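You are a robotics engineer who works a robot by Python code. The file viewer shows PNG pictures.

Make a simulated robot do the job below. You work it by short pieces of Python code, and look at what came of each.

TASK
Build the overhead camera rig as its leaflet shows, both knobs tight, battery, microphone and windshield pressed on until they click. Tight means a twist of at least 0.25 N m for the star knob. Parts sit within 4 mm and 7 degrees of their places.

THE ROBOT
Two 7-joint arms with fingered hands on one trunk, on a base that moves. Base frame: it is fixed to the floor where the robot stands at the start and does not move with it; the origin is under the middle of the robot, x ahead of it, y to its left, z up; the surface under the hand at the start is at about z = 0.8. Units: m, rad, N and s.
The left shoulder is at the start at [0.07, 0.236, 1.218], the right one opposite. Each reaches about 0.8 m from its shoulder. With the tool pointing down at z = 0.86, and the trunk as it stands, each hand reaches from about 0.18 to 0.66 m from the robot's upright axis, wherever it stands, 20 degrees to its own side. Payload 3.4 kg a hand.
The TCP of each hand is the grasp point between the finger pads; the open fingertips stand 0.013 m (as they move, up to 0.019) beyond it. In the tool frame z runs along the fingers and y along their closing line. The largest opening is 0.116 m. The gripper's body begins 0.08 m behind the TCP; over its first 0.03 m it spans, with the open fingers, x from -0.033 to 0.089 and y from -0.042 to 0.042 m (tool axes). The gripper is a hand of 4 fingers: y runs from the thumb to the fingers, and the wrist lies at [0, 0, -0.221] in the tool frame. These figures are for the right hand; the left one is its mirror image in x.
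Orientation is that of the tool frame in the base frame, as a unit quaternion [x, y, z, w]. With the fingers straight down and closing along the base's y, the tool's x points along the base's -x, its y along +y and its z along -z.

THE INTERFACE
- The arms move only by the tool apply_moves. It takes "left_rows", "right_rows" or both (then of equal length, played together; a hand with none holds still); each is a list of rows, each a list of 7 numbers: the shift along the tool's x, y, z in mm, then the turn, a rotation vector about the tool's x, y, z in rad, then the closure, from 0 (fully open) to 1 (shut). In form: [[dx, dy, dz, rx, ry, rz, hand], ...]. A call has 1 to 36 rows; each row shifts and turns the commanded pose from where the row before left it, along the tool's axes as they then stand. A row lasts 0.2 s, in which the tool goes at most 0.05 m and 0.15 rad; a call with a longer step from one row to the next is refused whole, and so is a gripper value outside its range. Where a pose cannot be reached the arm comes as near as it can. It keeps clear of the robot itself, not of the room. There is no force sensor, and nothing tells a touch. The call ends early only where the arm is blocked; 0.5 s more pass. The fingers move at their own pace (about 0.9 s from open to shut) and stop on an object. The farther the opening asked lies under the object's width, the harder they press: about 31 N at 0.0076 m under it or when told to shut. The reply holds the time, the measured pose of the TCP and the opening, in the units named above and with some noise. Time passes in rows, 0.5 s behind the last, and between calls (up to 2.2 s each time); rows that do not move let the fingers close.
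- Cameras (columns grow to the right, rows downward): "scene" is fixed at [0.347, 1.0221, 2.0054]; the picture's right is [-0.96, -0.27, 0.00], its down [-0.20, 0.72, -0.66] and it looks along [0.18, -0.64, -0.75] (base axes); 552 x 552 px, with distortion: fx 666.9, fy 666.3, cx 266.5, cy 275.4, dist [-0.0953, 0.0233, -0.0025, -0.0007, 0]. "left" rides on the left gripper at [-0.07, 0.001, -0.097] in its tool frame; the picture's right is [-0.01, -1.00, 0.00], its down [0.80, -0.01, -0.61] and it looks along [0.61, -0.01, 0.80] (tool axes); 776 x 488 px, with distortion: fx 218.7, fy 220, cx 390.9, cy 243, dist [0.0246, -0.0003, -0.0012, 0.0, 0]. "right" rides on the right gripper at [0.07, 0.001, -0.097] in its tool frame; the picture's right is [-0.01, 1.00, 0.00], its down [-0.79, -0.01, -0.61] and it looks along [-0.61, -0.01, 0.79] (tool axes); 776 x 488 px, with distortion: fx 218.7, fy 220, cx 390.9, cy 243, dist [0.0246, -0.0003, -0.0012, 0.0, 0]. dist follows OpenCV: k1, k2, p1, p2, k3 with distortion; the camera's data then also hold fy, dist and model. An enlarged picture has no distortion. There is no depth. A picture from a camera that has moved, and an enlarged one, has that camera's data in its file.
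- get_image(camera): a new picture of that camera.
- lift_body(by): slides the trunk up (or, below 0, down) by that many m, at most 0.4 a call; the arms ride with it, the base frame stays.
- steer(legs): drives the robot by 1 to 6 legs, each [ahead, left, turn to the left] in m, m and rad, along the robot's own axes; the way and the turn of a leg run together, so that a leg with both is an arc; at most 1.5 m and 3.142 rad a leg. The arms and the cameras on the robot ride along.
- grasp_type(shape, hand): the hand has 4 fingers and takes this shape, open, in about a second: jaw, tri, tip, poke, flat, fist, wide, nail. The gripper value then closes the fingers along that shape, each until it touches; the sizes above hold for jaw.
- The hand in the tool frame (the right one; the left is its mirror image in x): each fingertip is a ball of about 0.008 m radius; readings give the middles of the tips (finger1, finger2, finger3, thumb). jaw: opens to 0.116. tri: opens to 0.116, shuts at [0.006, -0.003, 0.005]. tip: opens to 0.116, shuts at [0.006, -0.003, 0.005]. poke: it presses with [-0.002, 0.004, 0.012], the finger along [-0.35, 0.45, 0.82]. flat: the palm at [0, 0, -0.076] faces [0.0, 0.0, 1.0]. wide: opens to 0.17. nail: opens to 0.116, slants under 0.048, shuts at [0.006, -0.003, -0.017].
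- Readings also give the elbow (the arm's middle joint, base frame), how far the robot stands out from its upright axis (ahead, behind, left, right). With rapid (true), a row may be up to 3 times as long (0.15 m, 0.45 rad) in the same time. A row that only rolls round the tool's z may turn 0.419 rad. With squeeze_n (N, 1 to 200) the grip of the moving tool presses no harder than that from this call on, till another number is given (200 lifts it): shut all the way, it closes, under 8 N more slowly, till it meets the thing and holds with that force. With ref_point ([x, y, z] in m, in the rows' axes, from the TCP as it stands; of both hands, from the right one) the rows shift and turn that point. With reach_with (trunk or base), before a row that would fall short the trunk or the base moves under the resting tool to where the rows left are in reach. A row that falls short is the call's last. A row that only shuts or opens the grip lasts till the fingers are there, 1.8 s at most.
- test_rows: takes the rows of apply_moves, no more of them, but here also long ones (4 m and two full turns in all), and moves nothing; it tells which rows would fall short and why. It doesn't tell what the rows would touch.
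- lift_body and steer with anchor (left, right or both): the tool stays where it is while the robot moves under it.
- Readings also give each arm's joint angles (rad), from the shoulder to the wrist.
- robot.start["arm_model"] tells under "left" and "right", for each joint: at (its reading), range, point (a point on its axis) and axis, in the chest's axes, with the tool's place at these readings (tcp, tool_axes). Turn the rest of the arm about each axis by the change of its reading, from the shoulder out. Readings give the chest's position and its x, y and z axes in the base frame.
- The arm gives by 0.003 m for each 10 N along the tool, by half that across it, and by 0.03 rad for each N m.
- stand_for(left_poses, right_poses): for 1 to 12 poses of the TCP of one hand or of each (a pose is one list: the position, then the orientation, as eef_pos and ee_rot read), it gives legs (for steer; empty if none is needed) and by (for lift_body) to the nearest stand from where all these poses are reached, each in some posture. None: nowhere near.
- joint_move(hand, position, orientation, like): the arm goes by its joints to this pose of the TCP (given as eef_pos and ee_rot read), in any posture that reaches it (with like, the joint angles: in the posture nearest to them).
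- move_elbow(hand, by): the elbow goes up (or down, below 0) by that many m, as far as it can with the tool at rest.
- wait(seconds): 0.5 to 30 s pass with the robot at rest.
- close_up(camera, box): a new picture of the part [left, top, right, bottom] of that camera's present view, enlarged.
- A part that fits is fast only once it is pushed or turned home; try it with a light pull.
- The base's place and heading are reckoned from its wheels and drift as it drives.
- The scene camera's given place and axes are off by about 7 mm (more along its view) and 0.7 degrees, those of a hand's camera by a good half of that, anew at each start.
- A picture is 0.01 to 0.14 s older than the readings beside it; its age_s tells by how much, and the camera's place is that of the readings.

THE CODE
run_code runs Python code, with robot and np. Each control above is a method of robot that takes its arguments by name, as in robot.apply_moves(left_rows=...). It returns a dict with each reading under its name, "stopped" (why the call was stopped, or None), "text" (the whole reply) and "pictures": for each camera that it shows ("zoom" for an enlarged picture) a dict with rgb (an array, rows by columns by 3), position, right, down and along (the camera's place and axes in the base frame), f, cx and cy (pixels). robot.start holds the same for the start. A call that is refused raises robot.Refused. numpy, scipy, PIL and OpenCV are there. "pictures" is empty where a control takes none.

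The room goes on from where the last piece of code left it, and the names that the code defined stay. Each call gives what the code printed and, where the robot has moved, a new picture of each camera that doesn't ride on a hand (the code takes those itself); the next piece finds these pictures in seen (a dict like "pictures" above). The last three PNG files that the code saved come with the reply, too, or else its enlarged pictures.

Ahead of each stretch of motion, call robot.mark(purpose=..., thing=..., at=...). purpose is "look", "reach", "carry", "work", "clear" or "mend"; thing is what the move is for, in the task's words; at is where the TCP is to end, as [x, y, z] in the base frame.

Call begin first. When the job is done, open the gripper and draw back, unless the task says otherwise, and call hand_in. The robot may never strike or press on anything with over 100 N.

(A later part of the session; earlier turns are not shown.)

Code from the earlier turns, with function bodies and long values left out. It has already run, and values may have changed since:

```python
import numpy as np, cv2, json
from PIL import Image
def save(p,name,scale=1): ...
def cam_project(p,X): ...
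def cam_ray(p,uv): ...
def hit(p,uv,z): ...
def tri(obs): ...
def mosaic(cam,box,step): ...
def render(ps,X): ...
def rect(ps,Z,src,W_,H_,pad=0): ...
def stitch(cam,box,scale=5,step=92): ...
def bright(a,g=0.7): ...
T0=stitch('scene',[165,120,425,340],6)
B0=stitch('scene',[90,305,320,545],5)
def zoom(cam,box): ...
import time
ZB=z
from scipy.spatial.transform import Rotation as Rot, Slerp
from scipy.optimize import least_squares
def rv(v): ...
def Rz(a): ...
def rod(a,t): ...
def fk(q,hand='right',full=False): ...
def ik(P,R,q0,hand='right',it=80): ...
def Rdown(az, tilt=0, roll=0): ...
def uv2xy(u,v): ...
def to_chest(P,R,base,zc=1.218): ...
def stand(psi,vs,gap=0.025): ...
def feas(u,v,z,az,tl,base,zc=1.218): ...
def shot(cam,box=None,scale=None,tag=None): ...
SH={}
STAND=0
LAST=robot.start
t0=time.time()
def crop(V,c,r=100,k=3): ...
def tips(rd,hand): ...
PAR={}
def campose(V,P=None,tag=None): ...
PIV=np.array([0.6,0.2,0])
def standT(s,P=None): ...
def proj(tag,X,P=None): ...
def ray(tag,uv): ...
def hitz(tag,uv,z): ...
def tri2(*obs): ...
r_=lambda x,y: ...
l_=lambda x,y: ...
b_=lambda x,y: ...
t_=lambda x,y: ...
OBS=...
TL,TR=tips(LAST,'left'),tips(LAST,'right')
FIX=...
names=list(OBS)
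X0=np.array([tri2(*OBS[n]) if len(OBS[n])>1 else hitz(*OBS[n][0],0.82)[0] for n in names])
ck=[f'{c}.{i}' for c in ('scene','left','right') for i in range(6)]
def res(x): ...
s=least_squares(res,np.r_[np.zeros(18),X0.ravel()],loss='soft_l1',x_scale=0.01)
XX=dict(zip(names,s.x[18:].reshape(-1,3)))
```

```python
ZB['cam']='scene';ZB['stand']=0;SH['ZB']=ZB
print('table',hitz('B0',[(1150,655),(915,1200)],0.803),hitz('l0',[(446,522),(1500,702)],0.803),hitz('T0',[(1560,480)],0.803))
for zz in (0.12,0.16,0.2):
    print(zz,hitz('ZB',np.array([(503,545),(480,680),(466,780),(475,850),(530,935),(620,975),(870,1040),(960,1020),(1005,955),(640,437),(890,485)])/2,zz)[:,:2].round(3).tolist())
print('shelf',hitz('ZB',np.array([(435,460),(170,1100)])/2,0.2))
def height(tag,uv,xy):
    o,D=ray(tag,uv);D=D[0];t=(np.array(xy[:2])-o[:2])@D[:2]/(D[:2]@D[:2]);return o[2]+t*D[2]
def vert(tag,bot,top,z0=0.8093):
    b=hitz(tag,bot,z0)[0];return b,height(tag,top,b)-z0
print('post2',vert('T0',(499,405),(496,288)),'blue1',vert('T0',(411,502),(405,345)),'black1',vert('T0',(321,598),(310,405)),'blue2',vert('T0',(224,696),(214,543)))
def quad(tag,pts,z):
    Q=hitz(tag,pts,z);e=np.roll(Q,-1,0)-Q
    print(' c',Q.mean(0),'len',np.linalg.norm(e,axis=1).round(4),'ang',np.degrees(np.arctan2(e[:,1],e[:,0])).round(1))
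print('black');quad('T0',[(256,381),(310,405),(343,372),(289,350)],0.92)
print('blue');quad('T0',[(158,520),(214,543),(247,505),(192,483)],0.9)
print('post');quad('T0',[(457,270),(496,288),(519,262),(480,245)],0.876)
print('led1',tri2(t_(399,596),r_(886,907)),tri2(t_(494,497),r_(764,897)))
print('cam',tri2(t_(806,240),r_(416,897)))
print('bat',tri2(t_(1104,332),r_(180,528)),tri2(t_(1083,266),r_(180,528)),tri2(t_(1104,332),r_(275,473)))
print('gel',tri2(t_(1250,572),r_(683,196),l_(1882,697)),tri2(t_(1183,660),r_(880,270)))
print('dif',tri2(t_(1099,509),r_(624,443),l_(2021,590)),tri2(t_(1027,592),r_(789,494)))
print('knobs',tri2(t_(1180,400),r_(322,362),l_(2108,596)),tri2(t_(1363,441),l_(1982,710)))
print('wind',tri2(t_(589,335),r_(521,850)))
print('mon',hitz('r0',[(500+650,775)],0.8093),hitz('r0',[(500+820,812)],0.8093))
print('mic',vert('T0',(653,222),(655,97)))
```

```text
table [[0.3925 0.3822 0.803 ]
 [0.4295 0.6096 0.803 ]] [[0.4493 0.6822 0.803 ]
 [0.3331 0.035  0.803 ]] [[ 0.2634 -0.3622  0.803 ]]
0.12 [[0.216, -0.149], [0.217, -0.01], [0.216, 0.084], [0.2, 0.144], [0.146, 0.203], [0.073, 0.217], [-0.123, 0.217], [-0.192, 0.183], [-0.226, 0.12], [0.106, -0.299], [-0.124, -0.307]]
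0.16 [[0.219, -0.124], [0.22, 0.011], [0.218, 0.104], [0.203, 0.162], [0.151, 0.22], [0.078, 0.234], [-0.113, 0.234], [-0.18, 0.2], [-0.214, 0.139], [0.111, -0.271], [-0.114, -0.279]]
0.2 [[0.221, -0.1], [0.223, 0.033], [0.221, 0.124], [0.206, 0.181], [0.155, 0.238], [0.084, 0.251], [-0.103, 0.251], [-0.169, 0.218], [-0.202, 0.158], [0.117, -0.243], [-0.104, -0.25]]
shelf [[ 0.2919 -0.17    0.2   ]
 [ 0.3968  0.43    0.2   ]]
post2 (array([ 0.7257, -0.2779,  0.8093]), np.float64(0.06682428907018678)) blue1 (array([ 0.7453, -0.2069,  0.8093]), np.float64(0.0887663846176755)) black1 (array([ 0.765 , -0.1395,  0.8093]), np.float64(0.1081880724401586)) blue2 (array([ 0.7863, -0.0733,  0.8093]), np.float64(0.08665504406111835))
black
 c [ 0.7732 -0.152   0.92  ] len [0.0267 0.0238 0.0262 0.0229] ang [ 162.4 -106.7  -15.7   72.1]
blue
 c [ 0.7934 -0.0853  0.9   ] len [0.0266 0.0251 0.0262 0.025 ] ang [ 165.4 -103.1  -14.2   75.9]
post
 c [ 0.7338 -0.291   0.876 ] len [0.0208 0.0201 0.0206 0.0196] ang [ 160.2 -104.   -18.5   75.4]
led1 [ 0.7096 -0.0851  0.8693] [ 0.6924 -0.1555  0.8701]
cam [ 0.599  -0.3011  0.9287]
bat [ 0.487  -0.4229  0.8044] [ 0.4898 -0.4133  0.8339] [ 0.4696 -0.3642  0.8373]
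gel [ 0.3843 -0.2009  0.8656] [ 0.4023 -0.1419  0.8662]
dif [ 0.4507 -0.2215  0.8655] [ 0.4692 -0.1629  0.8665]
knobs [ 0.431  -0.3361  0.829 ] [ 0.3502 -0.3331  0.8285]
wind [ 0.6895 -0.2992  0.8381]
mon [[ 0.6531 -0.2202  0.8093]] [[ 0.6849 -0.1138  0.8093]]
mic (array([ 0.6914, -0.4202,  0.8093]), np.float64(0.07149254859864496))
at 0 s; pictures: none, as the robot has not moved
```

```python
src=r'''
from scipy.ndimage import map_coordinates, gaussian_filter1d
def box(cx,cy,z0,z1,sx,sy,tx=None,ty=None,yaw=0,use='all'):
    tx=sx if tx is None else tx;ty=(sy if tx==sx else tx) if ty is None else ty
    c=np.array([[-1,-1],[1,-1],[1,1],[-1,1]])/2.
    R=np.array([[np.cos(yaw),np.sin(yaw)],[-np.sin(yaw),np.cos(yaw)]])
    V=np.r_[np.c_[(c*[sx,sy])@R+[cx,cy],[z0]*4],np.c_[(c*[tx,ty])@R+[cx,cy],[z1]*4]]
    return dict(V=V,n=4,round=False,use=use,solid=True)
def cyl(cx,cy,z0,z1,d0,d1=None,use='all',n=32,yaw=0,rnd=True):
    d1=d0 if d1 is None else d1;a=np.arange(n)*2*np.pi/n+yaw;c=np.c_[np.cos(a),np.sin(a)]/2
    return dict(V=np.r_[np.c_[c*d0+[cx,cy],[z0]*n],np.c_[c*d1+[cx,cy],[z1]*n]],n=n,round=rnd,use=use,solid=True)
def loop(p):
    p=dict(p);p['solid']=False;p['use']='top';return p
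TYPES={};OBJ={};SIG={};PRI={}
def setp(k,v,s=None):
    PAR[k]=float(v);PRI[k]=float(v)
    if s is not None: SIG[k]=s
def deftype(name,fn,**dims):
    TYPES[name]=(fn,list(dims))
    for k,v in dims.items():
        if f'{name}:{k}' not in PAR: setp(f'{name}:{k}',v/1000,0.002)
def defobj(name,typ,x,y,z,yaw):
    OBJ[name]=typ
    for k,v,s in zip(('x','y','z','yaw','rx','ry'),(x,y,z,yaw,0,0),(0.01,0.01,0.005,0.1,0.05,0.05)): setp(f'{name}.{k}',v,s)
class D_: pass
def opose(name,P=None):
    P=P or PAR
    return rv([P[name+'.rx'],P[name+'.ry'],0])@Rz(P[name+'.yaw']),np.array([P[name+'.x'],P[name+'.y'],P[name+'.z']])
def prims(name,P=None):
    P=P or PAR;t=OBJ[name];fn,ks=TYPES[t];d=D_()
    for k in ks: setattr(d,k,P[f'{t}:{k}'])
    R,p=opose(name,P);out=fn(d)
    for q in out: q['V']=q['V']@R.T+p
    return out
def verts(name,P=None): return np.concatenate([q['V'] for q in prims(name,P)])
def planes(q):
    V=q['V'];n=q['n'];i=np.arange(n);j=(i+1)%n
    N=np.cross(V[j]-V[i]+V[j+n]-V[i+n],V[i+n]-V[i]);up=np.cross(V[1]-V[0],V[n//2+(n>4)]-V[0]);N=np.r_[N,[-up],[up]];N/=np.linalg.norm(N,axis=1,keepdims=True)
    A=np.r_[V[:n],[V[0]],[V[n]]];return N,(N*A).sum(1)
def occluded(X,o,solids,eps=0.0004):
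    occ=np.zeros(len(X),bool);D=o-X
    for N,d in solids:
        num=(d-eps)-X@N.T;den=D@N.T
        with np.errstate(divide='ignore',invalid='ignore'): t=num/den
        t0=np.maximum(np.where(den<0,t,-np.inf).max(1),0);t1=np.minimum(np.where(den>0,t,np.inf).min(1),1)
        occ|=t0<t1
    return occ
def seg_dist(X,o,A,B):
    ts=np.linspace(0,1,max(2,int(np.linalg.norm(B-A)/0.006)));C=A+ts[:,None]*(B-A);D=o-X;L=np.linalg.norm(D,axis=1,keepdims=True);D=D/L
    W=C[None]-X[:,None];t=np.clip((W*D[:,None]).sum(2),0,L);return np.linalg.norm(W-t[...,None]*D[:,None],axis=2).min(1)
def capsules(tag):
    V=SH[tag];rd=V.get('rd');out=[]
    if rd is None: return out
    Rs,ts=standT(V['stand'])
    for h in ('left','right'):
        R=Rs@Rot.from_quat(rd[h+'_ee_rot']).as_matrix();p=Rs@np.array(rd[h+'_eef_pos'])+ts;T=lambda v:p+R@np.array(v,float);m=1 if h=='right' else -1
        for i,tp in enumerate(rd[h+'_fingertips']):
            tp=np.array(tp);sg=1 if i<2 else -1;b=np.array([[.019,-.019,-.019,.019][i]*m,sg*0.03,-0.09]);e=(tp+b)/2;L=np.linalg.norm(tp-b)
            e[1]+=sg*(0.018 if L<0.1 else 0.012)
            out+=[(T(tp),T(e),0.0115),(T(e),T(b),0.016)]
        if V['cam']==h: out+=[(T([0,-.03,-.10]),T([0,.03,-.10]),0.033)]
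        else:
            el=Rs@np.array(rd[h+'_elbow'])+ts;sh=Rs@(np.array(rd['chest position'])+np.array(rd['chest axes']).T@[0.066,-0.236*m,0])+ts
            out+=[(T([0,0,-.11]),T([0,0,-.22]),0.055),(T([0,0,-.22]),el,0.062),(el,sh,0.07),(T([.075*m,0,-.105]),T([0,0,-.13]),0.022)]
    return out
def present(tag): return [n for n in SH[tag].get('objs',OBJ) if n in OBJ]
def samples(tag,names,step=12,hand=True):
    V=SH[tag];R,o=campose(V,None,tag);H,W=V['rgb'].shape[:2];out={}
    solids=[planes(q) for n in set(present(tag))|set(names) for q in prims(n) if q['solid']];caps=capsules(tag) if hand else []
    for name in names:
        S=[];off=0;ps=prims(name)
        for q in ps:
            n=q['n'];N,d=planes(q);fr=(N@o-d)>0;use=q['use'];E=[]
            for i in range(n):
                j=(i+1)%n
                if ('bot' in use or use=='all') and (fr[i] or fr[n]): E.append((i,j))
                if ('top' in use or use=='all') and (fr[i] or fr[n+1] or not q['solid']): E.append((i+n,j+n))
                if ('side' in use or use=='all') and ((fr[i]!=fr[i-1]) or (fr[i] and not q['round'] and 'sil' not in use)): E.append((i,i+n))
            for i,j in E:
                a,b=q['V'][i],q['V'][j];za,zb=(a-o)@R[:,2],(b-o)@R[:,2]
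                if max(za,zb)<0.03: continue
                L=np.linalg.norm(b-a)*V['f']/max(min(za,zb),0.12);k=int(np.clip(L/step,1,60));
                for t in (np.arange(k)+0.5)/k*0.84+0.08: S.append((i+off,j+off,t))
            off+=2*n
        if not S: continue
        S=np.array(S);Vs=np.concatenate([q['V'] for q in ps]);I,J,t=S[:,0].astype(int),S[:,1].astype(int),S[:,2:]
        X=Vs[I]*(1-t)+Vs[J]*t;uv=proj(tag,X);tg=proj(tag,X+(Vs[J]-Vs[I])*1e-3)-uv;tg/=np.linalg.norm(tg,axis=1,keepdims=True)+1e-12
        ok=((X-o)@R[:,2]>0.03)&(uv[:,0]>12)&(uv[:,0]<W-12)&(uv[:,1]>12)&(uv[:,1]<H-12)
        if 'valid' in V:
            if 'valid2' not in V: V['valid2']=cv2.erode(V['valid'].astype(np.uint8),np.ones((25,25),np.uint8))>0
            ok[ok]&=V['valid2'][uv[ok,1].astype(int),uv[ok,0].astype(int)]
        if ok.any(): ok[ok]&=~occluded(X[ok],o,solids)
        for A,B,r in caps:
            if ok.any(): ok[ok]&=seg_dist(X[ok],o,A,B)>r
        if ok.any(): out[name]=dict(I=I[ok],J=J[ok],t=t[ok],uv=uv[ok],tg=tg[ok],k=V['f']/((X[ok]-o)@R[:,2]))
    return out
def findedges(tag,S,rng):
    V=SH[tag]
    if 'g' not in V: V['g']=cv2.GaussianBlur(bright(V['rgb'],0.55),(0,0),0.7)
    for name,s in S.items():
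        nr=np.c_[-s['tg'][:,1],s['tg'][:,0]];Rp=np.maximum(rng*s['k'],2.5);M=int(np.ceil(Rp.max()))+3;d=np.arange(-M,M+.01,0.5);a=np.arange(-3,4,1.5)
        Q=s['uv'][:,None,None]+d[None,:,None,None]*nr[:,None,None]+a[None,None,:,None]*s['tg'][:,None,None]
        pr=np.stack([map_coordinates(V['g'][...,c],[Q[...,1],Q[...,0]],order=1,mode='nearest',output=np.float32).mean(2) for c in range(3)],-1)
        g=np.linalg.norm(gaussian_filter1d(pr,1.5,axis=1,order=1),axis=2)*2
        pk=(g>=np.roll(g,1,1))&(g>=np.roll(g,-1,1))&(np.abs(d)[None]<=Rp[:,None])
        sc=np.sqrt(g)*pk*np.exp(-0.5*(d[None]/(Rp[:,None]*0.7))**2);i=np.clip(sc.argmax(1),1,len(d)-2);r=np.arange(len(i))
        g0,g1,g2=g[r,i-1],g[r,i],g[r,i+1];dd=d[i]+0.5*np.clip(0.5*(g0-g2)/np.minimum(g0-2*g1+g2,-1e-6),-1,1)
        s['nr']=nr;s['e']=s['uv']+nr*dd[:,None];s['w']=np.clip((g1-1.5)/6,0,1)*(sc.max(1)>0);s['dd']=dd
    return S
def fit(views,free,rngs=(0.003,0.0015,0.001),step=12,extra=None,verbose=True,sig=0.0004):
    """views: {tag:[objects]}; free: parameter names"""
    free=list(dict.fromkeys(free));sc=np.array([SIG[k] for k in free]);x0=np.array([PRI[k] for k in free])
    for rng in rngs:
        SS={t:findedges(t,samples(t,ns,step),rng) for t,ns in views.items()}
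        blocks=[(t,n,s) for t in SS for n,s in SS[t].items()];ofs=np.cumsum([0]+[len(s['I']) for _,_,s in blocks])
        def dep(k,t,n):
            V=SH[t];h=k.split('.')[0].split(':')[0]
            if ':' in k: return OBJ[n]==h
            return h==n or h==V['cam'] or h=='n'+t or (V['cam']!='scene' and h=='s%s'%V['stand'])
        def rb(t,n,s,P,vc):
            if n not in vc: vc[n]=verts(n,P)
            Vs=vc[n];X=Vs[s['I']]*(1-s['t'])+Vs[s['J']]*s['t']
            return ((proj(t,X,P)-s['e'])*s['nr']).sum(1)/np.hypot(0.7,sig*s['k'])
        w0=np.concatenate([s['w']*min(1,np.sqrt(60/len(s['w']))) for _,_,s in blocks])
        vc0={};r=np.concatenate([rb(*b,PAR,vc0) for b in blocks]);J=np.zeros((len(r),len(free)));re=extra(PAR) if extra else np.zeros(0);Je=np.zeros((len(re),len(free)))
        for c,k in enumerate(free):
            P=dict(PAR);P[k]+=1e-5;h=k.split('.')[0].split(':')[0];vc={} if (':' in k or h in OBJ) else vc0
            for bi,b in enumerate(blocks):
                if dep(k,b[0],b[1]): J[ofs[bi]:ofs[bi+1],c]=(rb(*b,P,vc)-r[ofs[bi]:ofs[bi+1]])/1e-5
            if extra: Je[:,c]=(extra(P)-re)/1e-5
        x=np.array([PAR[k] for k in free]);dx=np.zeros(len(x))
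        for it in range(12):
            e=r+J@dx;c0=max(1.0,rng/sig*0.5*0.7**it);w=w0/(1+(e/c0)**2)
            A=J.T@(J*w[:,None])+np.diag(1/sc**2)+Je.T@Je;dx=-np.linalg.solve(A,J.T@(w*r)+(x-x0)/sc**2+Je.T@re)
        for k,v in zip(free,x+dx): PAR[k]=float(v)
    sd=np.sqrt(np.diag(np.linalg.inv(A)));e=r+J@dx
    global FITINFO
    FITINFO=dict(sd=dict(zip(free,sd)),blocks={(t,n):(len(s['I']),round(float(np.mean((np.abs(e[ofs[i]:ofs[i+1]])<1.5)&(s['w']>0.3))),2)) for i,(t,n,s) in enumerate(blocks)})
    if verbose: print('fit n',len(r),'inl',round(float(np.mean((np.abs(e)<1.5)&(w0>0.1))),2),'med',round(float(np.median(np.abs(e[w0>0.1]))),2))
def pk(n,ks='x y yaw'): return [f'{n}.{k}' for k in ks.split()]
def dk(t): return [f'{t}:{k}' for k in TYPES[t][1]]
def ckeys(c): return [f'{c}.{i}' for i in range(6)]
def show(keys):
    print('; '.join(('%s=%.2f(%.2f)'%((k,)+tuple(np.array([PAR[k],FITINFO['sd'].get(k,0)])*(180/np.pi if k.split('.')[-1] in('yaw','rx','ry','th','0','1','2') else 1000)))) for k in keys))
def overlay(tag,names=None,pad=40,size=900,hand=True,around=None,g=0.6,draw=True,bx=None):
    V=SH[tag];names=present(tag) if names is None else names;S=samples(tag,names,5,hand) if names else {};H,W=V['rgb'].shape[:2]
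    if bx is None:
        U=proj(tag,around) if around is not None else (np.concatenate([s['uv'] for s in S.values()]) if S else np.array([[0,0],[W,H]]))
        bx=[U[:,0].min()-pad,U[:,1].min()-pad,U[:,0].max()+pad,U[:,1].max()+pad]
    x0,y0,x1,y1=int(max(0,bx[0])),int(max(0,bx[1])),int(min(W,bx[2])),int(min(H,bx[3]))
    k=size/max(x1-x0,y1-y0);a=cv2.warpAffine(bright(V['rgb'],g),np.array([[k,0,-k*x0],[0,k,-k*y0]]),(int((x1-x0)*k),int((y1-y0)*k)),flags=cv2.INTER_CUBIC)
    if draw:
        for s in S.values():
            for u in s['uv']: cv2.circle(a,(int((u[0]-x0)*k*16),int((u[1]-y0)*k*16)),14,(0,255,0),-1,cv2.LINE_AA,4)
    V['ov']=(x0,y0,k)
    return a
def ovuv(tag,uv):
    x0,y0,k=SH[tag]['ov'];return np.array(uv,float)/k+[x0,y0]
def out(*ims,name='a.png'):
    h=max(i.shape[0] for i in ims);Image.fromarray(np.hstack([np.pad(i,((0,h-i.shape[0]),(0,4),(0,0))) for i in ims])).save(name)
'''
open('lib1.py','w').write(src);exec(src)
for c,a,b in (('scene',0.012,0.008),('left',0.007,0.004),('right',0.007,0.004)):
    for i in range(6): PRI[f'{c}.{i}']=0.;SIG[f'{c}.{i}']=a if i<3 else b
def spig(cx,cy,z0,h,w,ch,cw,yaw=0): return [box(cx,cy,z0,z0+h-ch,w,w,yaw=yaw,use='side top'),box(cx,cy,z0+h-ch,z0+h,w,w,w-2*cw,yaw=yaw,use='top')]
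def f_plate(d):
    o=[box(0,0,-d.t,0,d.sx,d.sy)]
    o+=[loop(box(d.fx,0,0,d.fh,d.fsx,d.fsy)),loop(box(d.fx,0,0,d.fh,d.fsx+2*d.fw,d.fsy+2*d.fw))]
    for s in (1,-1): o+=spig(d.px,s*d.py,0,d.ph,d.pw,d.pch,d.pcw)+spig(d.lx,s*d.ly,0,d.lh,d.lw,d.lch,d.lcw,s*d.la*100)
    return o
deftype('Plate',f_plate,t=15,sx=247,sy=416,fx=-29.5,fsx=130.5,fsy=200.5,fw=4.5,fh=4.2,px=-20,py=178.4,ph=35.8,pw=18,pch=3,pcw=2.5,lx=91,ly=111,lh=21,lw=12,lch=3,lcw=2.5,la=4.6)
deftype('Tray',lambda d:[box(0,0,-d.t,0,d.sx,d.sy)],t=6,sx=440,sy=537.5)
deftype('Tile',lambda d:[box(0,0,0,d.t,d.sx,d.sy)],t=10,sx=128,sy=198.5)
deftype('Post',lambda d:[box(0,0,0,d.h,d.w,d.w)]+spig(0,0,d.h,d.ph,d.pw,d.ch,d.cw),h=67,w=20,ph=14,pw=12,ch=3,cw=2.5)
deftype('Black',lambda d:[box(0,0,0,d.h,d.w,d.w)]+spig(0,0,d.h,d.ph,d.pw,d.ch,d.cw),h=108,w=26,ph=35,pw=18,ch=3,cw=2.5)
deftype('Blue',lambda d:[box(0,0,0,d.h,d.w,d.w)]+spig(0,0,d.h,d.ph,d.pw,d.ch,d.cw)+[cyl(0,0,d.h+d.ph,d.H,d.sd,use='side')],h=88,w=26,ph=11,pw=18,ch=3,cw=2.5,H=116,sd=6.5)
def f_led(d):
    o=[box(0,0,0,d.nh,d.nw,d.nw),box(d.bx,0,d.nh,d.H,d.bt,d.w)]
    for s in (1,-1): o.append(box(d.bx-d.bt/2-d.rt/2,s*(d.w-d.rw)/2,d.nh,d.rh,d.rt,d.rw))
    return o
deftype('Led',f_led,nh=14,nw=20,bx=3,bt=15,w=73,H=61,rt=9,rw=5,rh=52)
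deftype('Sheet',lambda d:[box(0,0,0,d.h,d.t,d.w)],h=52,t=4,w=62)
def f_bar(d):
    o=[box(0,s*(d.L+d.cy)/4,0,d.t,d.w,(d.L-d.cy)/2) for s in (1,-1)]+[box(0,0,0,d.t,d.cx,d.cy)]
    o+=[loop(box(0,s*d.hy,0,d.t,d.hw,d.hw)) for s in (1,-1)]
    o+=[loop(box(0,0,0,d.t+d.fh,d.fx,d.fy)),loop(box(0,0,0,d.t+d.fh,d.fx+2*d.fw,d.fy+2*d.fw)),loop(cyl(0,0,0,d.t,d.ld)),loop(cyl(0,d.my,0,d.t,d.md,n=12))]
    return o+spig(0,-d.ny,d.t,d.nh,d.nw,0.003,0.002)
deftype('Bar',f_bar,L=392,cy=107,cx=78,w=32.5,t=12,hy=178.4,hw=19.5,fx=59,fy=87,fw=4,fh=5,ld=50,my=110,md=9,ny=105,nh=13,nw=11)
ty=np.radians(-17.1);ZT=0.8093
c=(XX['c1']+XX['c3'])/2;defobj('plate','Plate',c[0],c[1],0.8182,np.radians(-10.1))
c=(XX['t1']+XX['t2'])/2+Rz(ty)@[0.22,0,0];print(hitz('T0',[(640,113)],ZT));defobj('tray','Tray',c[0],c[1],ZT,ty)
c=(XX['ti1']+XX['ti4'])/2;defobj('tile','Tile',c[0],c[1],0.8224,ty)
for n,t in (('post1','Post'),('post2','Post'),('blue1','Blue'),('blue2','Blue'),('black1','Black')): defobj(n,t,*XX[n][:2],ZT,ty)
defobj('black2','Black',0.8145,-0.0195,ZT,ty)
c=(XX['b1']+XX['b3'])/2;defobj('bar','Bar',c[0],c[1],0.8242,ty)
defobj('led1','Led',0.691,-0.117,ZT,ty);c=hitz('T0',[(335,835)],ZT)[0];defobj('led2','Led',c[0],c[1],ZT,ty)
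defobj('gel','Sheet',0.3933,-0.1714,0.814,ty);defobj('dif','Sheet',0.460,-0.1922,0.814,ty)
SH['T0']['rd']=LAST;SH['B0']['rd']=LAST
out(overlay('sT0',size=1400))
```

```text
[[ 0.7177 -0.4981  0.8093]]
at 0 s; pictures: a.png
```

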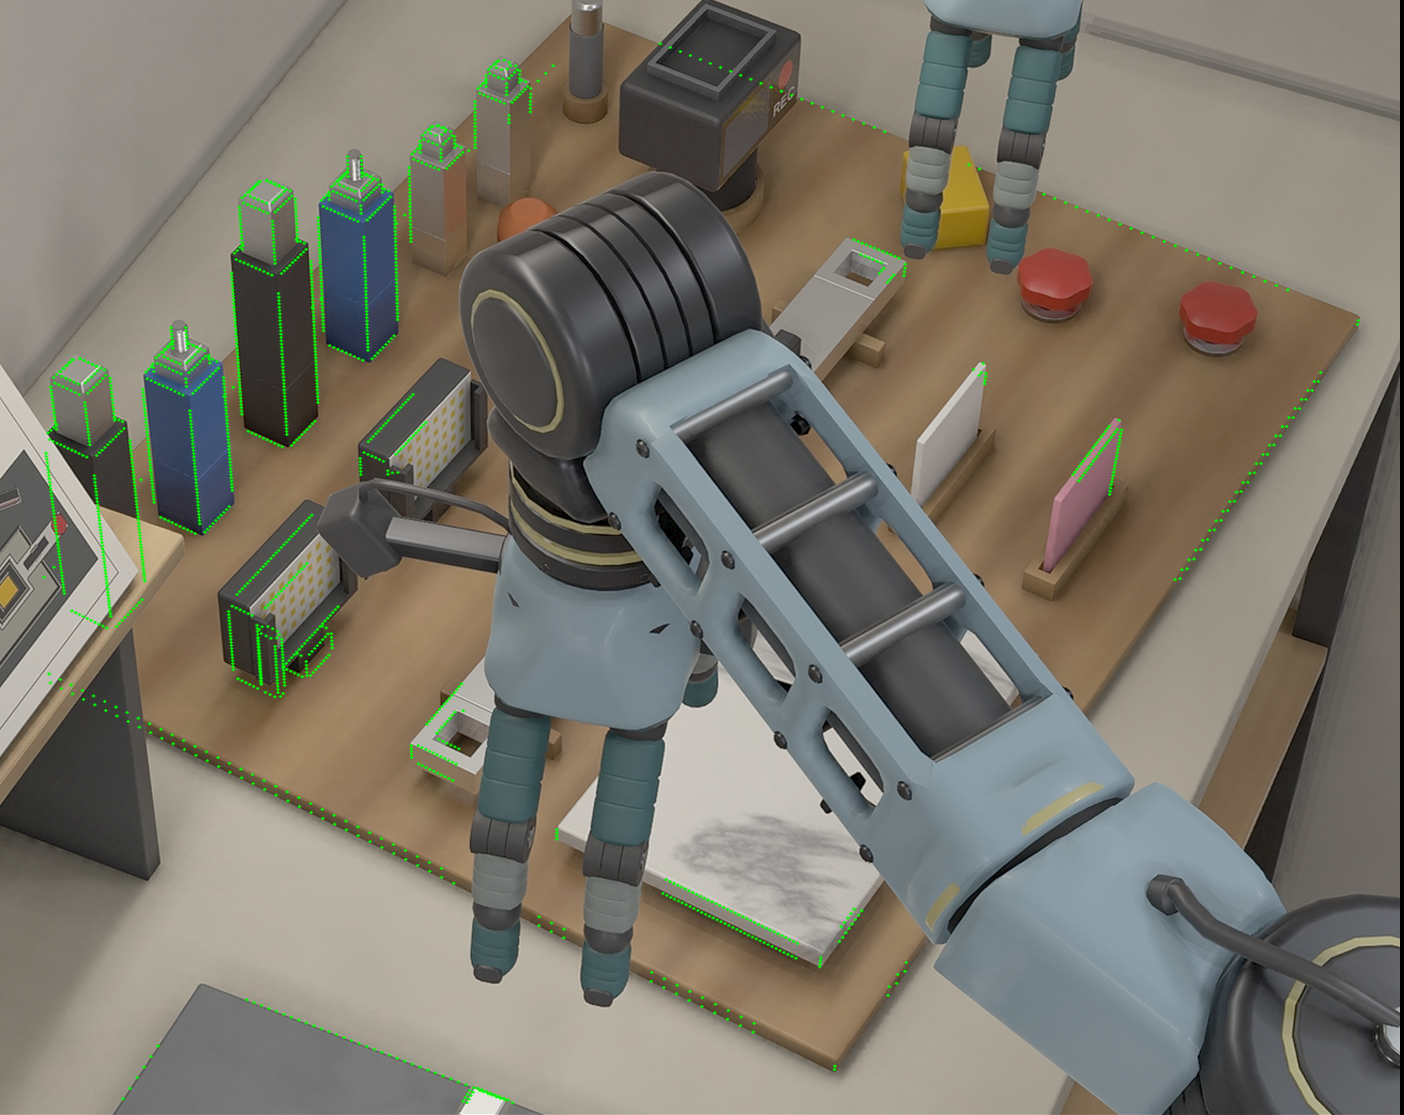

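```python
setp('Tray:sx',0.455);c=(XX['t1']+XX['t2'])/2+Rz(ty)@[0.2275,0,0];defobj('tray','Tray',c[0],c[1],ZT,ty)
ONTRAY=['post1','post2','blue1','blue2','black1','black2','led1','led2']
FIX=[f for f in FIX]
def extra0(P):
    r=[]
    for t,uv,Y,s in FIX: r+=list((proj(t,Y,P)[0]-uv)/s)
    for n in ONTRAY: r.append((P[n+'.z']-P['tray.z'])/0.0001)
    r.append((P['tray.z']-P['Tray:t']-P['plate.z']+P['Plate:t'])/0.0002)
    return np.array(r)
allo=list(OBJ)
free=ckeys('scene')+ckeys('left')+ckeys('right')+sum([pk(n,'x y z yaw') for n in allo],[])+sum([dk(t) for t in TYPES],[])
t0=time.time()
fit({'sT0':[n for n in allo if n!='plate'],'sB0':['plate'],'r0':allo,'l0':['plate','tray','tile','bar','gel','dif']},free,extra=extra0)
print(time.time()-t0)
for t in TYPES: show(dk(t))
for n in allo: show(pk(n,'x y z yaw'))
for c in ('scene','left','right'): show(ckeys(c))
out(overlay('r0',size=1300))
```

```text
fit n 4372 inl 0.92 med 0.2
7.4808189868927
Plate:t=16.39(0.16); Plate:sx=247.91(0.39); Plate:sy=416.91(0.60); Plate:fx=-29.60(0.10); Plate:fsx=131.00(0.23); Plate:fsy=200.86(0.32); Plate:fw=5.11(0.08); Plate:fh=4.54(0.12); Plate:px=-19.91(0.13); Plate:py=178.87(0.29); Plate:ph=35.56(0.25); Plate:pw=17.84(0.17); Plate:pch=2.50(0.35); Plate:pcw=2.04(0.17); Plate:lx=91.67(0.26); Plate:ly=111.44(0.31); Plate:lh=21.59(0.52); Plate:lw=11.55(0.34); Plate:lch=2.74(0.75); Plate:lcw=1.86(0.35); Plate:la=4.49(0.43)
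Tray:t=8.10(0.19); Tray:sx=456.24(0.66); Tray:sy=536.89(0.74)
Tile:t=8.67(0.21); Tile:sx=129.06(0.20); Tile:sy=198.80(0.31)
Post:h=69.16(0.26); Post:w=19.80(0.14); Post:ph=13.52(0.35); Post:pw=11.98(0.29); Post:ch=1.76(0.43); Post:cw=2.13(0.26)
Black:h=109.12(0.28); Black:w=25.47(0.10); Black:ph=34.56(0.34); Black:pw=17.81(0.17); Black:ch=2.28(0.37); Black:cw=1.98(0.23)
Blue:h=89.15(0.23); Blue:w=25.45(0.09); Blue:ph=13.41(0.25); Blue:pw=18.10(0.23); Blue:ch=2.71(0.26); Blue:cw=1.85(0.22); Blue:H=116.00(2.00); Blue:sd=4.45(0.42)
Led:nh=9.98(0.37); Led:nw=19.77(0.61); Led:bx=3.45(0.51); Led:bt=17.04(0.24); Led:w=70.35(0.47); Led:H=62.43(0.34); Led:rt=8.87(0.28); Led:rw=2.01(0.36); Led:rh=51.51(0.49)
Sheet:h=52.06(0.65); Sheet:t=3.79(0.07); Sheet:w=62.02(0.24)
Bar:L=391.88(0.59); Bar:cy=106.99(0.28); Bar:cx=79.36(0.18); Bar:w=33.60(0.11); Bar:t=13.66(0.21); Bar:hy=179.08(0.31); Bar:hw=19.66(0.24); Bar:fx=60.04(0.18); Bar:fy=86.85(0.26); Bar:fw=3.70(0.11); Bar:fh=6.05(0.13); Bar:ld=52.64(0.23); Bar:my=109.49(0.39); Bar:md=7.71(0.42); Bar:ny=102.73(0.29); Bar:nh=14.29(0.62); Bar:nw=11.70(0.36)
plate.x=617.98(0.81); plate.y=408.68(0.92); plate.z=817.96(0.70); plate.yaw=-10.19(0.10)
tray.x=579.01(0.63); tray.y=-176.47(0.63); tray.z=809.74(0.70); tray.yaw=-17.19(0.10)
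tile.x=487.50(0.49); tile.y=-2.32(0.59); tile.z=823.15(0.71); tile.yaw=-17.22(0.11)
post1.x=715.14(0.88); post1.y=-344.14(0.78); post1.z=809.74(0.70); post1.yaw=-17.11(0.77)
post2.x=732.82(0.83); post2.y=-287.13(0.76); post2.z=809.76(0.70); post2.yaw=-16.17(0.78)
blue1.x=753.43(0.76); blue1.y=-220.61(0.75); blue1.z=809.74(0.70); blue1.yaw=-16.98(0.44)
blue2.x=794.72(0.68); blue2.y=-87.43(0.78); blue2.z=809.77(0.70); blue2.yaw=-17.24(0.40)
black1.x=774.15(0.71); black1.y=-154.04(0.75); black1.z=809.76(0.70); black1.yaw=-16.37(0.45)
black2.x=815.44(0.67); black2.y=-20.80(0.82); black2.z=809.77(0.70); black2.yaw=-17.11(0.54)
bar.x=576.93(0.57); bar.y=-134.43(0.60); bar.z=822.11(0.71); bar.yaw=-17.22(0.10)
led1.x=692.12(0.78); led1.y=-117.63(0.70); led1.z=809.76(0.70); led1.yaw=-17.24(0.41)
led2.x=718.91(0.72); led2.y=-11.76(0.77); led2.z=809.72(0.70); led2.yaw=-20.67(0.36)
gel.x=393.44(0.60); gel.y=-171.57(0.63); gel.z=813.82(0.94); gel.yaw=-17.14(0.15)
dif.x=459.93(0.61); dif.y=-192.24(0.61); dif.z=813.77(0.94); dif.yaw=-17.06(0.17)
scene.0=-0.40(0.03); scene.1=1.05(0.07); scene.2=0.55(0.08); scene.3=3.16(1.76); scene.4=-0.41(0.93); scene.5=8.20(2.33)
left.0=0.14(0.05); left.1=0.15(0.06); left.2=-0.29(0.08); left.3=0.87(0.78); left.4=-4.85(0.76); left.5=-1.21(0.72)
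right.0=-0.01(0.04); right.1=-0.07(0.06); right.2=-0.03(0.08); right.3=1.54(0.64); right.4=0.36(0.57); right.5=2.89(0.77)
at 0 s; pictures: a.png
```

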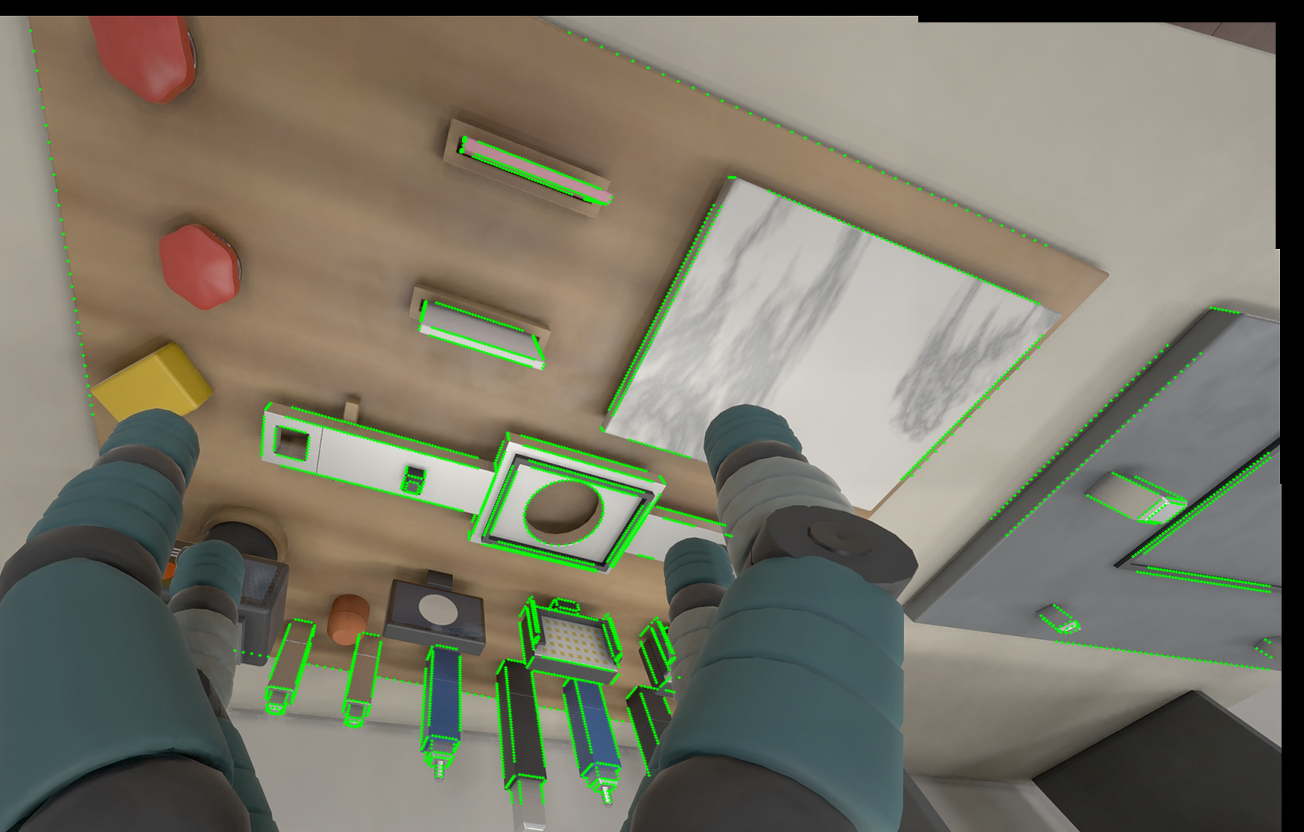

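```python
TH=np.radians(-10.15)
def xy2uv(p): return (Rz(-TH)@np.array([p[0],p[1],0]))[:2]
def stand(psi,vs,gap=0.025):
    ps=np.radians(psi);ext=0.113*np.cos(ps)+0.14*abs(np.sin(ps))+0.11
    ub=0.316-gap-ext
    vb=vs-(0.07*np.sin(ps)-0.236*np.cos(ps))
    return np.r_[uv2xy(ub,vb),TH+ps]
def U(n): return tuple(xy2uv([PAR[n+'.x'],PAR[n+'.y']]))
poses=dict(post1=U('post1')+(0.865,-7,0),post1t=U('post1')+(0.865,-7,15),post2=U('post2')+(0.865,-7,0),post2t=U('post2')+(0.865,-7,15),lightL=(0.628,0.623,0.89,26,0),lightLt=(0.628,0.623,0.89,26,15),lightR=(0.628,0.399,0.89,64,0),lightRt=(0.628,0.399,0.89,-26,15),
 tile=U('tile')+(0.83,83,0),frame=(0.5065,0.511,0.83,90,0),led2=U('led2')+(0.86,83,0),led1=U('led1')+(0.86,83,0),lampL=(0.628,0.623,0.95,116,0),lampR=(0.628,0.399,0.95,64,0),
 gel=U('gel')+(0.855,83,0),dif=U('dif')+(0.855,83,0),black2=U('black2')+(0.91,-7,0),black2t=U('black2')+(0.91,-7,15),black1=U('black1')+(0.91,-7,0),blue1=U('blue1')+(0.89,-7,0),upL=(0.516,0.691,1.04,90,0),upR=(0.516,0.331,1.04,90,0),upR0=(0.516,0.331,1.04,0,0),
 bar=U('bar')+(0.83,83,0),barP=(0.516,0.511,1.07,90,0),knob=tuple(xy2uv((0.35,-0.333)))+(0.83,0,0),cam=tuple(xy2uv((0.61,-0.35)))+(0.9,83,0),mic=tuple(xy2uv((0.691,-0.42)))+(0.86,-20,0))
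t0=time.time()
vs_=np.arange(-0.15,0.42,0.05)
print(' '*8,' '.join('%3d'%round(v*100) for v in vs_))
for psi in (62,):
    print('psi',psi,stand(psi,0.0))
    for n,p in poses.items():
        print('%8s'%n,' '.join('  #' if feas(*p,stand(psi,v)) else '  .' for v in vs_))
print(time.time()-t0)
```

```text
-15 -10  -5   0   5  10  15  20  25  30  35  40
psi 62 [0.0129 0.0475 0.905 ]
   post1   #   #   #   #   .   .   .   .   .   .   .   .
  post1t   #   #   #   #   #   #   .   .   .   .   .   .
   post2   #   #   #   #   .   .   .   .   .   .   .   .
  post2t   #   #   #   #   #   #   #   .   .   .   .   .
  lightL   .   .   .   .   .   .   .   .   #   #   #   #
 lightLt   .   .   .   .   .   .   #   #   #   #   #   #
  lightR   .   .   .   #   #   #   #   #   #   #   #   #
 lightRt   .   .   .   .   #   #   #   #   #   #   #   #
    tile   #   #   #   #   #   #   #   #   #   #   #   #
   frame   .   .   .   .   #   #   #   #   #   #   #   #
    led2   #   #   #   #   #   #   #   #   #   #   #   #
    led1   #   #   #   #   #   #   #   #   #   #   .   .
   lampL   .   .   .   .   .   .   .   #   #   #   #   #
   lampR   .   .   .   #   #   #   #   #   #   #   #   #
     gel   .   .   .   .   #   #   #   #   .   .   .   .
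     dif   #   #   #   #   #   #   #   .   #   #   #   .
  black2   .   .   .   .   #   #   #   #   .   .   .   .
 black2t   .   #   #   #   #   #   #   #   #   #   #   .
  black1   #   #   #   #   #   #   #   .   .   .   .   .
   blue1   #   #   #   #   #   #   .   .   .   .   .   .
     upL   .   .   .   .   .   .   .   #   #   #   #   #
     upR   #   #   #   #   #   #   #   #   #   #   #   .
    upR0   .   .   .   .   .   .   .   .   #   #   #   .
     bar   #   #   #   #   #   #   #   #   #   #   #   #
    barP   .   .   .   .   #   #   #   #   #   #   #   #
    knob   #   #   #   #   .   .   .   .   .   .   .   .
     cam   #   #   #   #   #   #   #   .   .   .   .   .
     mic   #   #   .   .   .   .   .   .   .   .   .   .
23.436199188232422
at 0 s; pictures: none, as the robot has not moved
```

```python
src=r'''
LOG=[]
def upd(r):
    global LAST
    LAST=r;LOG.append({k:v for k,v in r.items() if k not in('pictures',)})
    if r.get('stopped'): print('STOPPED:',r['stopped'])
    return r
def rpose(rd=None,h='right'):
    rd=rd or LAST;return np.array(rd[h+'_eef_pos']),Rot.from_quat(rd[h+'_ee_rot']).as_matrix()
def arc_leg(a,b):
    d=Rz(-a[2])[:2,:2]@(np.array(b[:2])-a[:2]);t=b[2]-a[2]
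    if abs(t)>1e-6: d=np.linalg.solve(np.array([[np.sin(t)/t,-(1-np.cos(t))/t],[(1-np.cos(t))/t,np.sin(t)/t]]),d)
    return [float(d[0]),float(d[1]),float(t)]
def newstand():
    global STAND
    o=STAND;STAND+=1
    for k,s in (('x',0.01),('y',0.01),('th',0.02)): setp(f's{STAND}.{k}',PAR.get(f's{o}.{k}',0),s)
def brief(r=None):
    r=r or LAST
    print('t',r['t'],'pos',r['right_eef_pos'],'q',r['right_ee_rot'],'w',r['right_gripper_width'],'j',r['right_joint angles'],'el',r['right_elbow'],'base',r['robot x, y, heading'],'cz',r['chest position'][2])
'''
open('lib2.py','w').write(src);exec(src)
tgt=stand(62,0.12);a=np.array([0,0,0.]);mid=(a+tgt)/2;mid[:2]+=uv2xy(-0.008,0)
legs=[arc_leg(a,mid),arc_leg(mid,tgt)];print(tgt,legs)
robot.mark(purpose='reach',thing='backdrop tile',at=[0.4875,-0.002,0.835])
r=upd(robot.steer(legs=legs));newstand();print(r['text'])
```

```text
[0.034  0.1656 0.905 ] [[0.02804246696773792, 0.08068823991685045, 0.4524766085795299], [0.07107596125567638, 0.04812243447526176, 0.4524766085795299]]
t: 3.5
left_eef_pos: [0.1402, 0.7385, 1.082]
left_ee_rot: [-0.44, 0.898, -0.002, -0.001]
left_gripper_width: 0.1158
left_shape: jaw
left_fingertips: [[-0.0189, 0.0659, 0.0046], [0.0196, 0.066, 0.005], [0.0194, -0.0665, 0.0051], [-0.0191, -0.0665, 0.0051]]
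left_joint angles: [1.522, 0.859, -1.234, 1.546, -1.611, 1.869, -0.894]
left_elbow: [-0.1392, 0.641, 1.2178]
right_eef_pos: [0.4777, 0.4027, 1.0102]
right_ee_rot: [-0.439, 0.898, -0.001, -0.001]
right_gripper_width: 0.1161
right_shape: jaw
right_fingertips: [[0.019, 0.0663, 0.0054], [-0.0191, 0.0665, 0.0057], [-0.0195, -0.0662, 0.0054], [0.0183, -0.0657, 0.0048]]
right_joint angles: [1.077, 0.803, -0.927, 1.878, -1.827, 1.92, 2.491]
right_elbow: [0.5212, 0.1158, 1.1358]
trunk travel left (down, up): [-0.725, 0.215]
robot x, y, heading: [0.0376, 0.1678, 0.909]
stands out: [0.613, 0.263, 0.498, 0.492]
chest position: [0.0365, 0.1697, 1.2185]
chest axes: [[0.6138, 0.7895, -0.0034], [-0.7895, 0.6138, -0.0007], [0.0016, 0.0031, 1.0]]
at 3 s; pictures: scene
```

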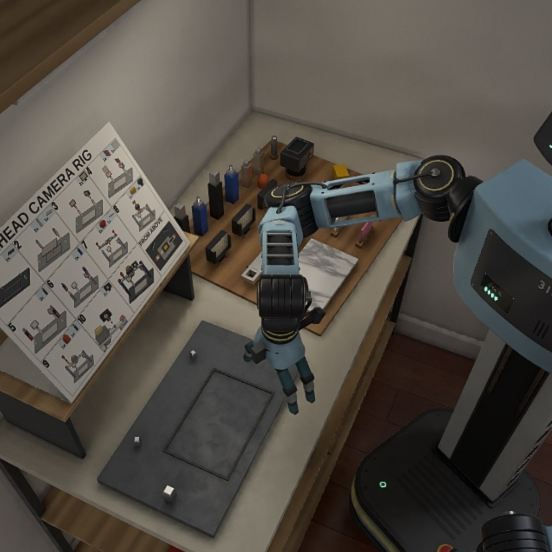

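```python
shot('right',[100,0,776,420],2.5,'r1')
shot('scene',[160,105,450,345],5,'sT1')
shot('scene',[235,340,325,425],6,'sH1')
V=SH['r1'];Rc=np.stack([V['right'],V['down'],V['along']],1);p,R=rpose()
print((V['position']-p)@R, R.T@Rc)
V=SH['r0'];Rc=np.stack([V['right'],V['down'],V['along']],1);p,R=rpose(robot.start)
print((V['position']-p)@R, R.T@Rc)
out(overlay('r1',['plate'],size=1000))
fit({'r1':['plate']},['s1.x','s1.y','s1.th'],rngs=(0.008,0.004,0.002,0.001));show(['s1.x','s1.y','s1.th'])
out(overlay('r1',['plate'],size=1000))
out(overlay('sT1',[],size=1450),name='b.png')
```

```text
[ 0.0694  0.002  -0.0977] [[-0.009  -0.7961 -0.6051]
 [ 1.     -0.0071 -0.0057]
 [ 0.0002 -0.6051  0.7962]]
[ 0.0704  0.0009 -0.0963] [[-0.0084 -0.7927 -0.6096]
 [ 1.     -0.0069 -0.0048]
 [-0.0003 -0.6096  0.7927]]
fit n 531 inl 0.94 med 0.38
s1.x=1.09(0.14); s1.y=-3.23(0.06); s1.th=-0.10(0.04)
at 3 s; pictures: a.png, b.png
```

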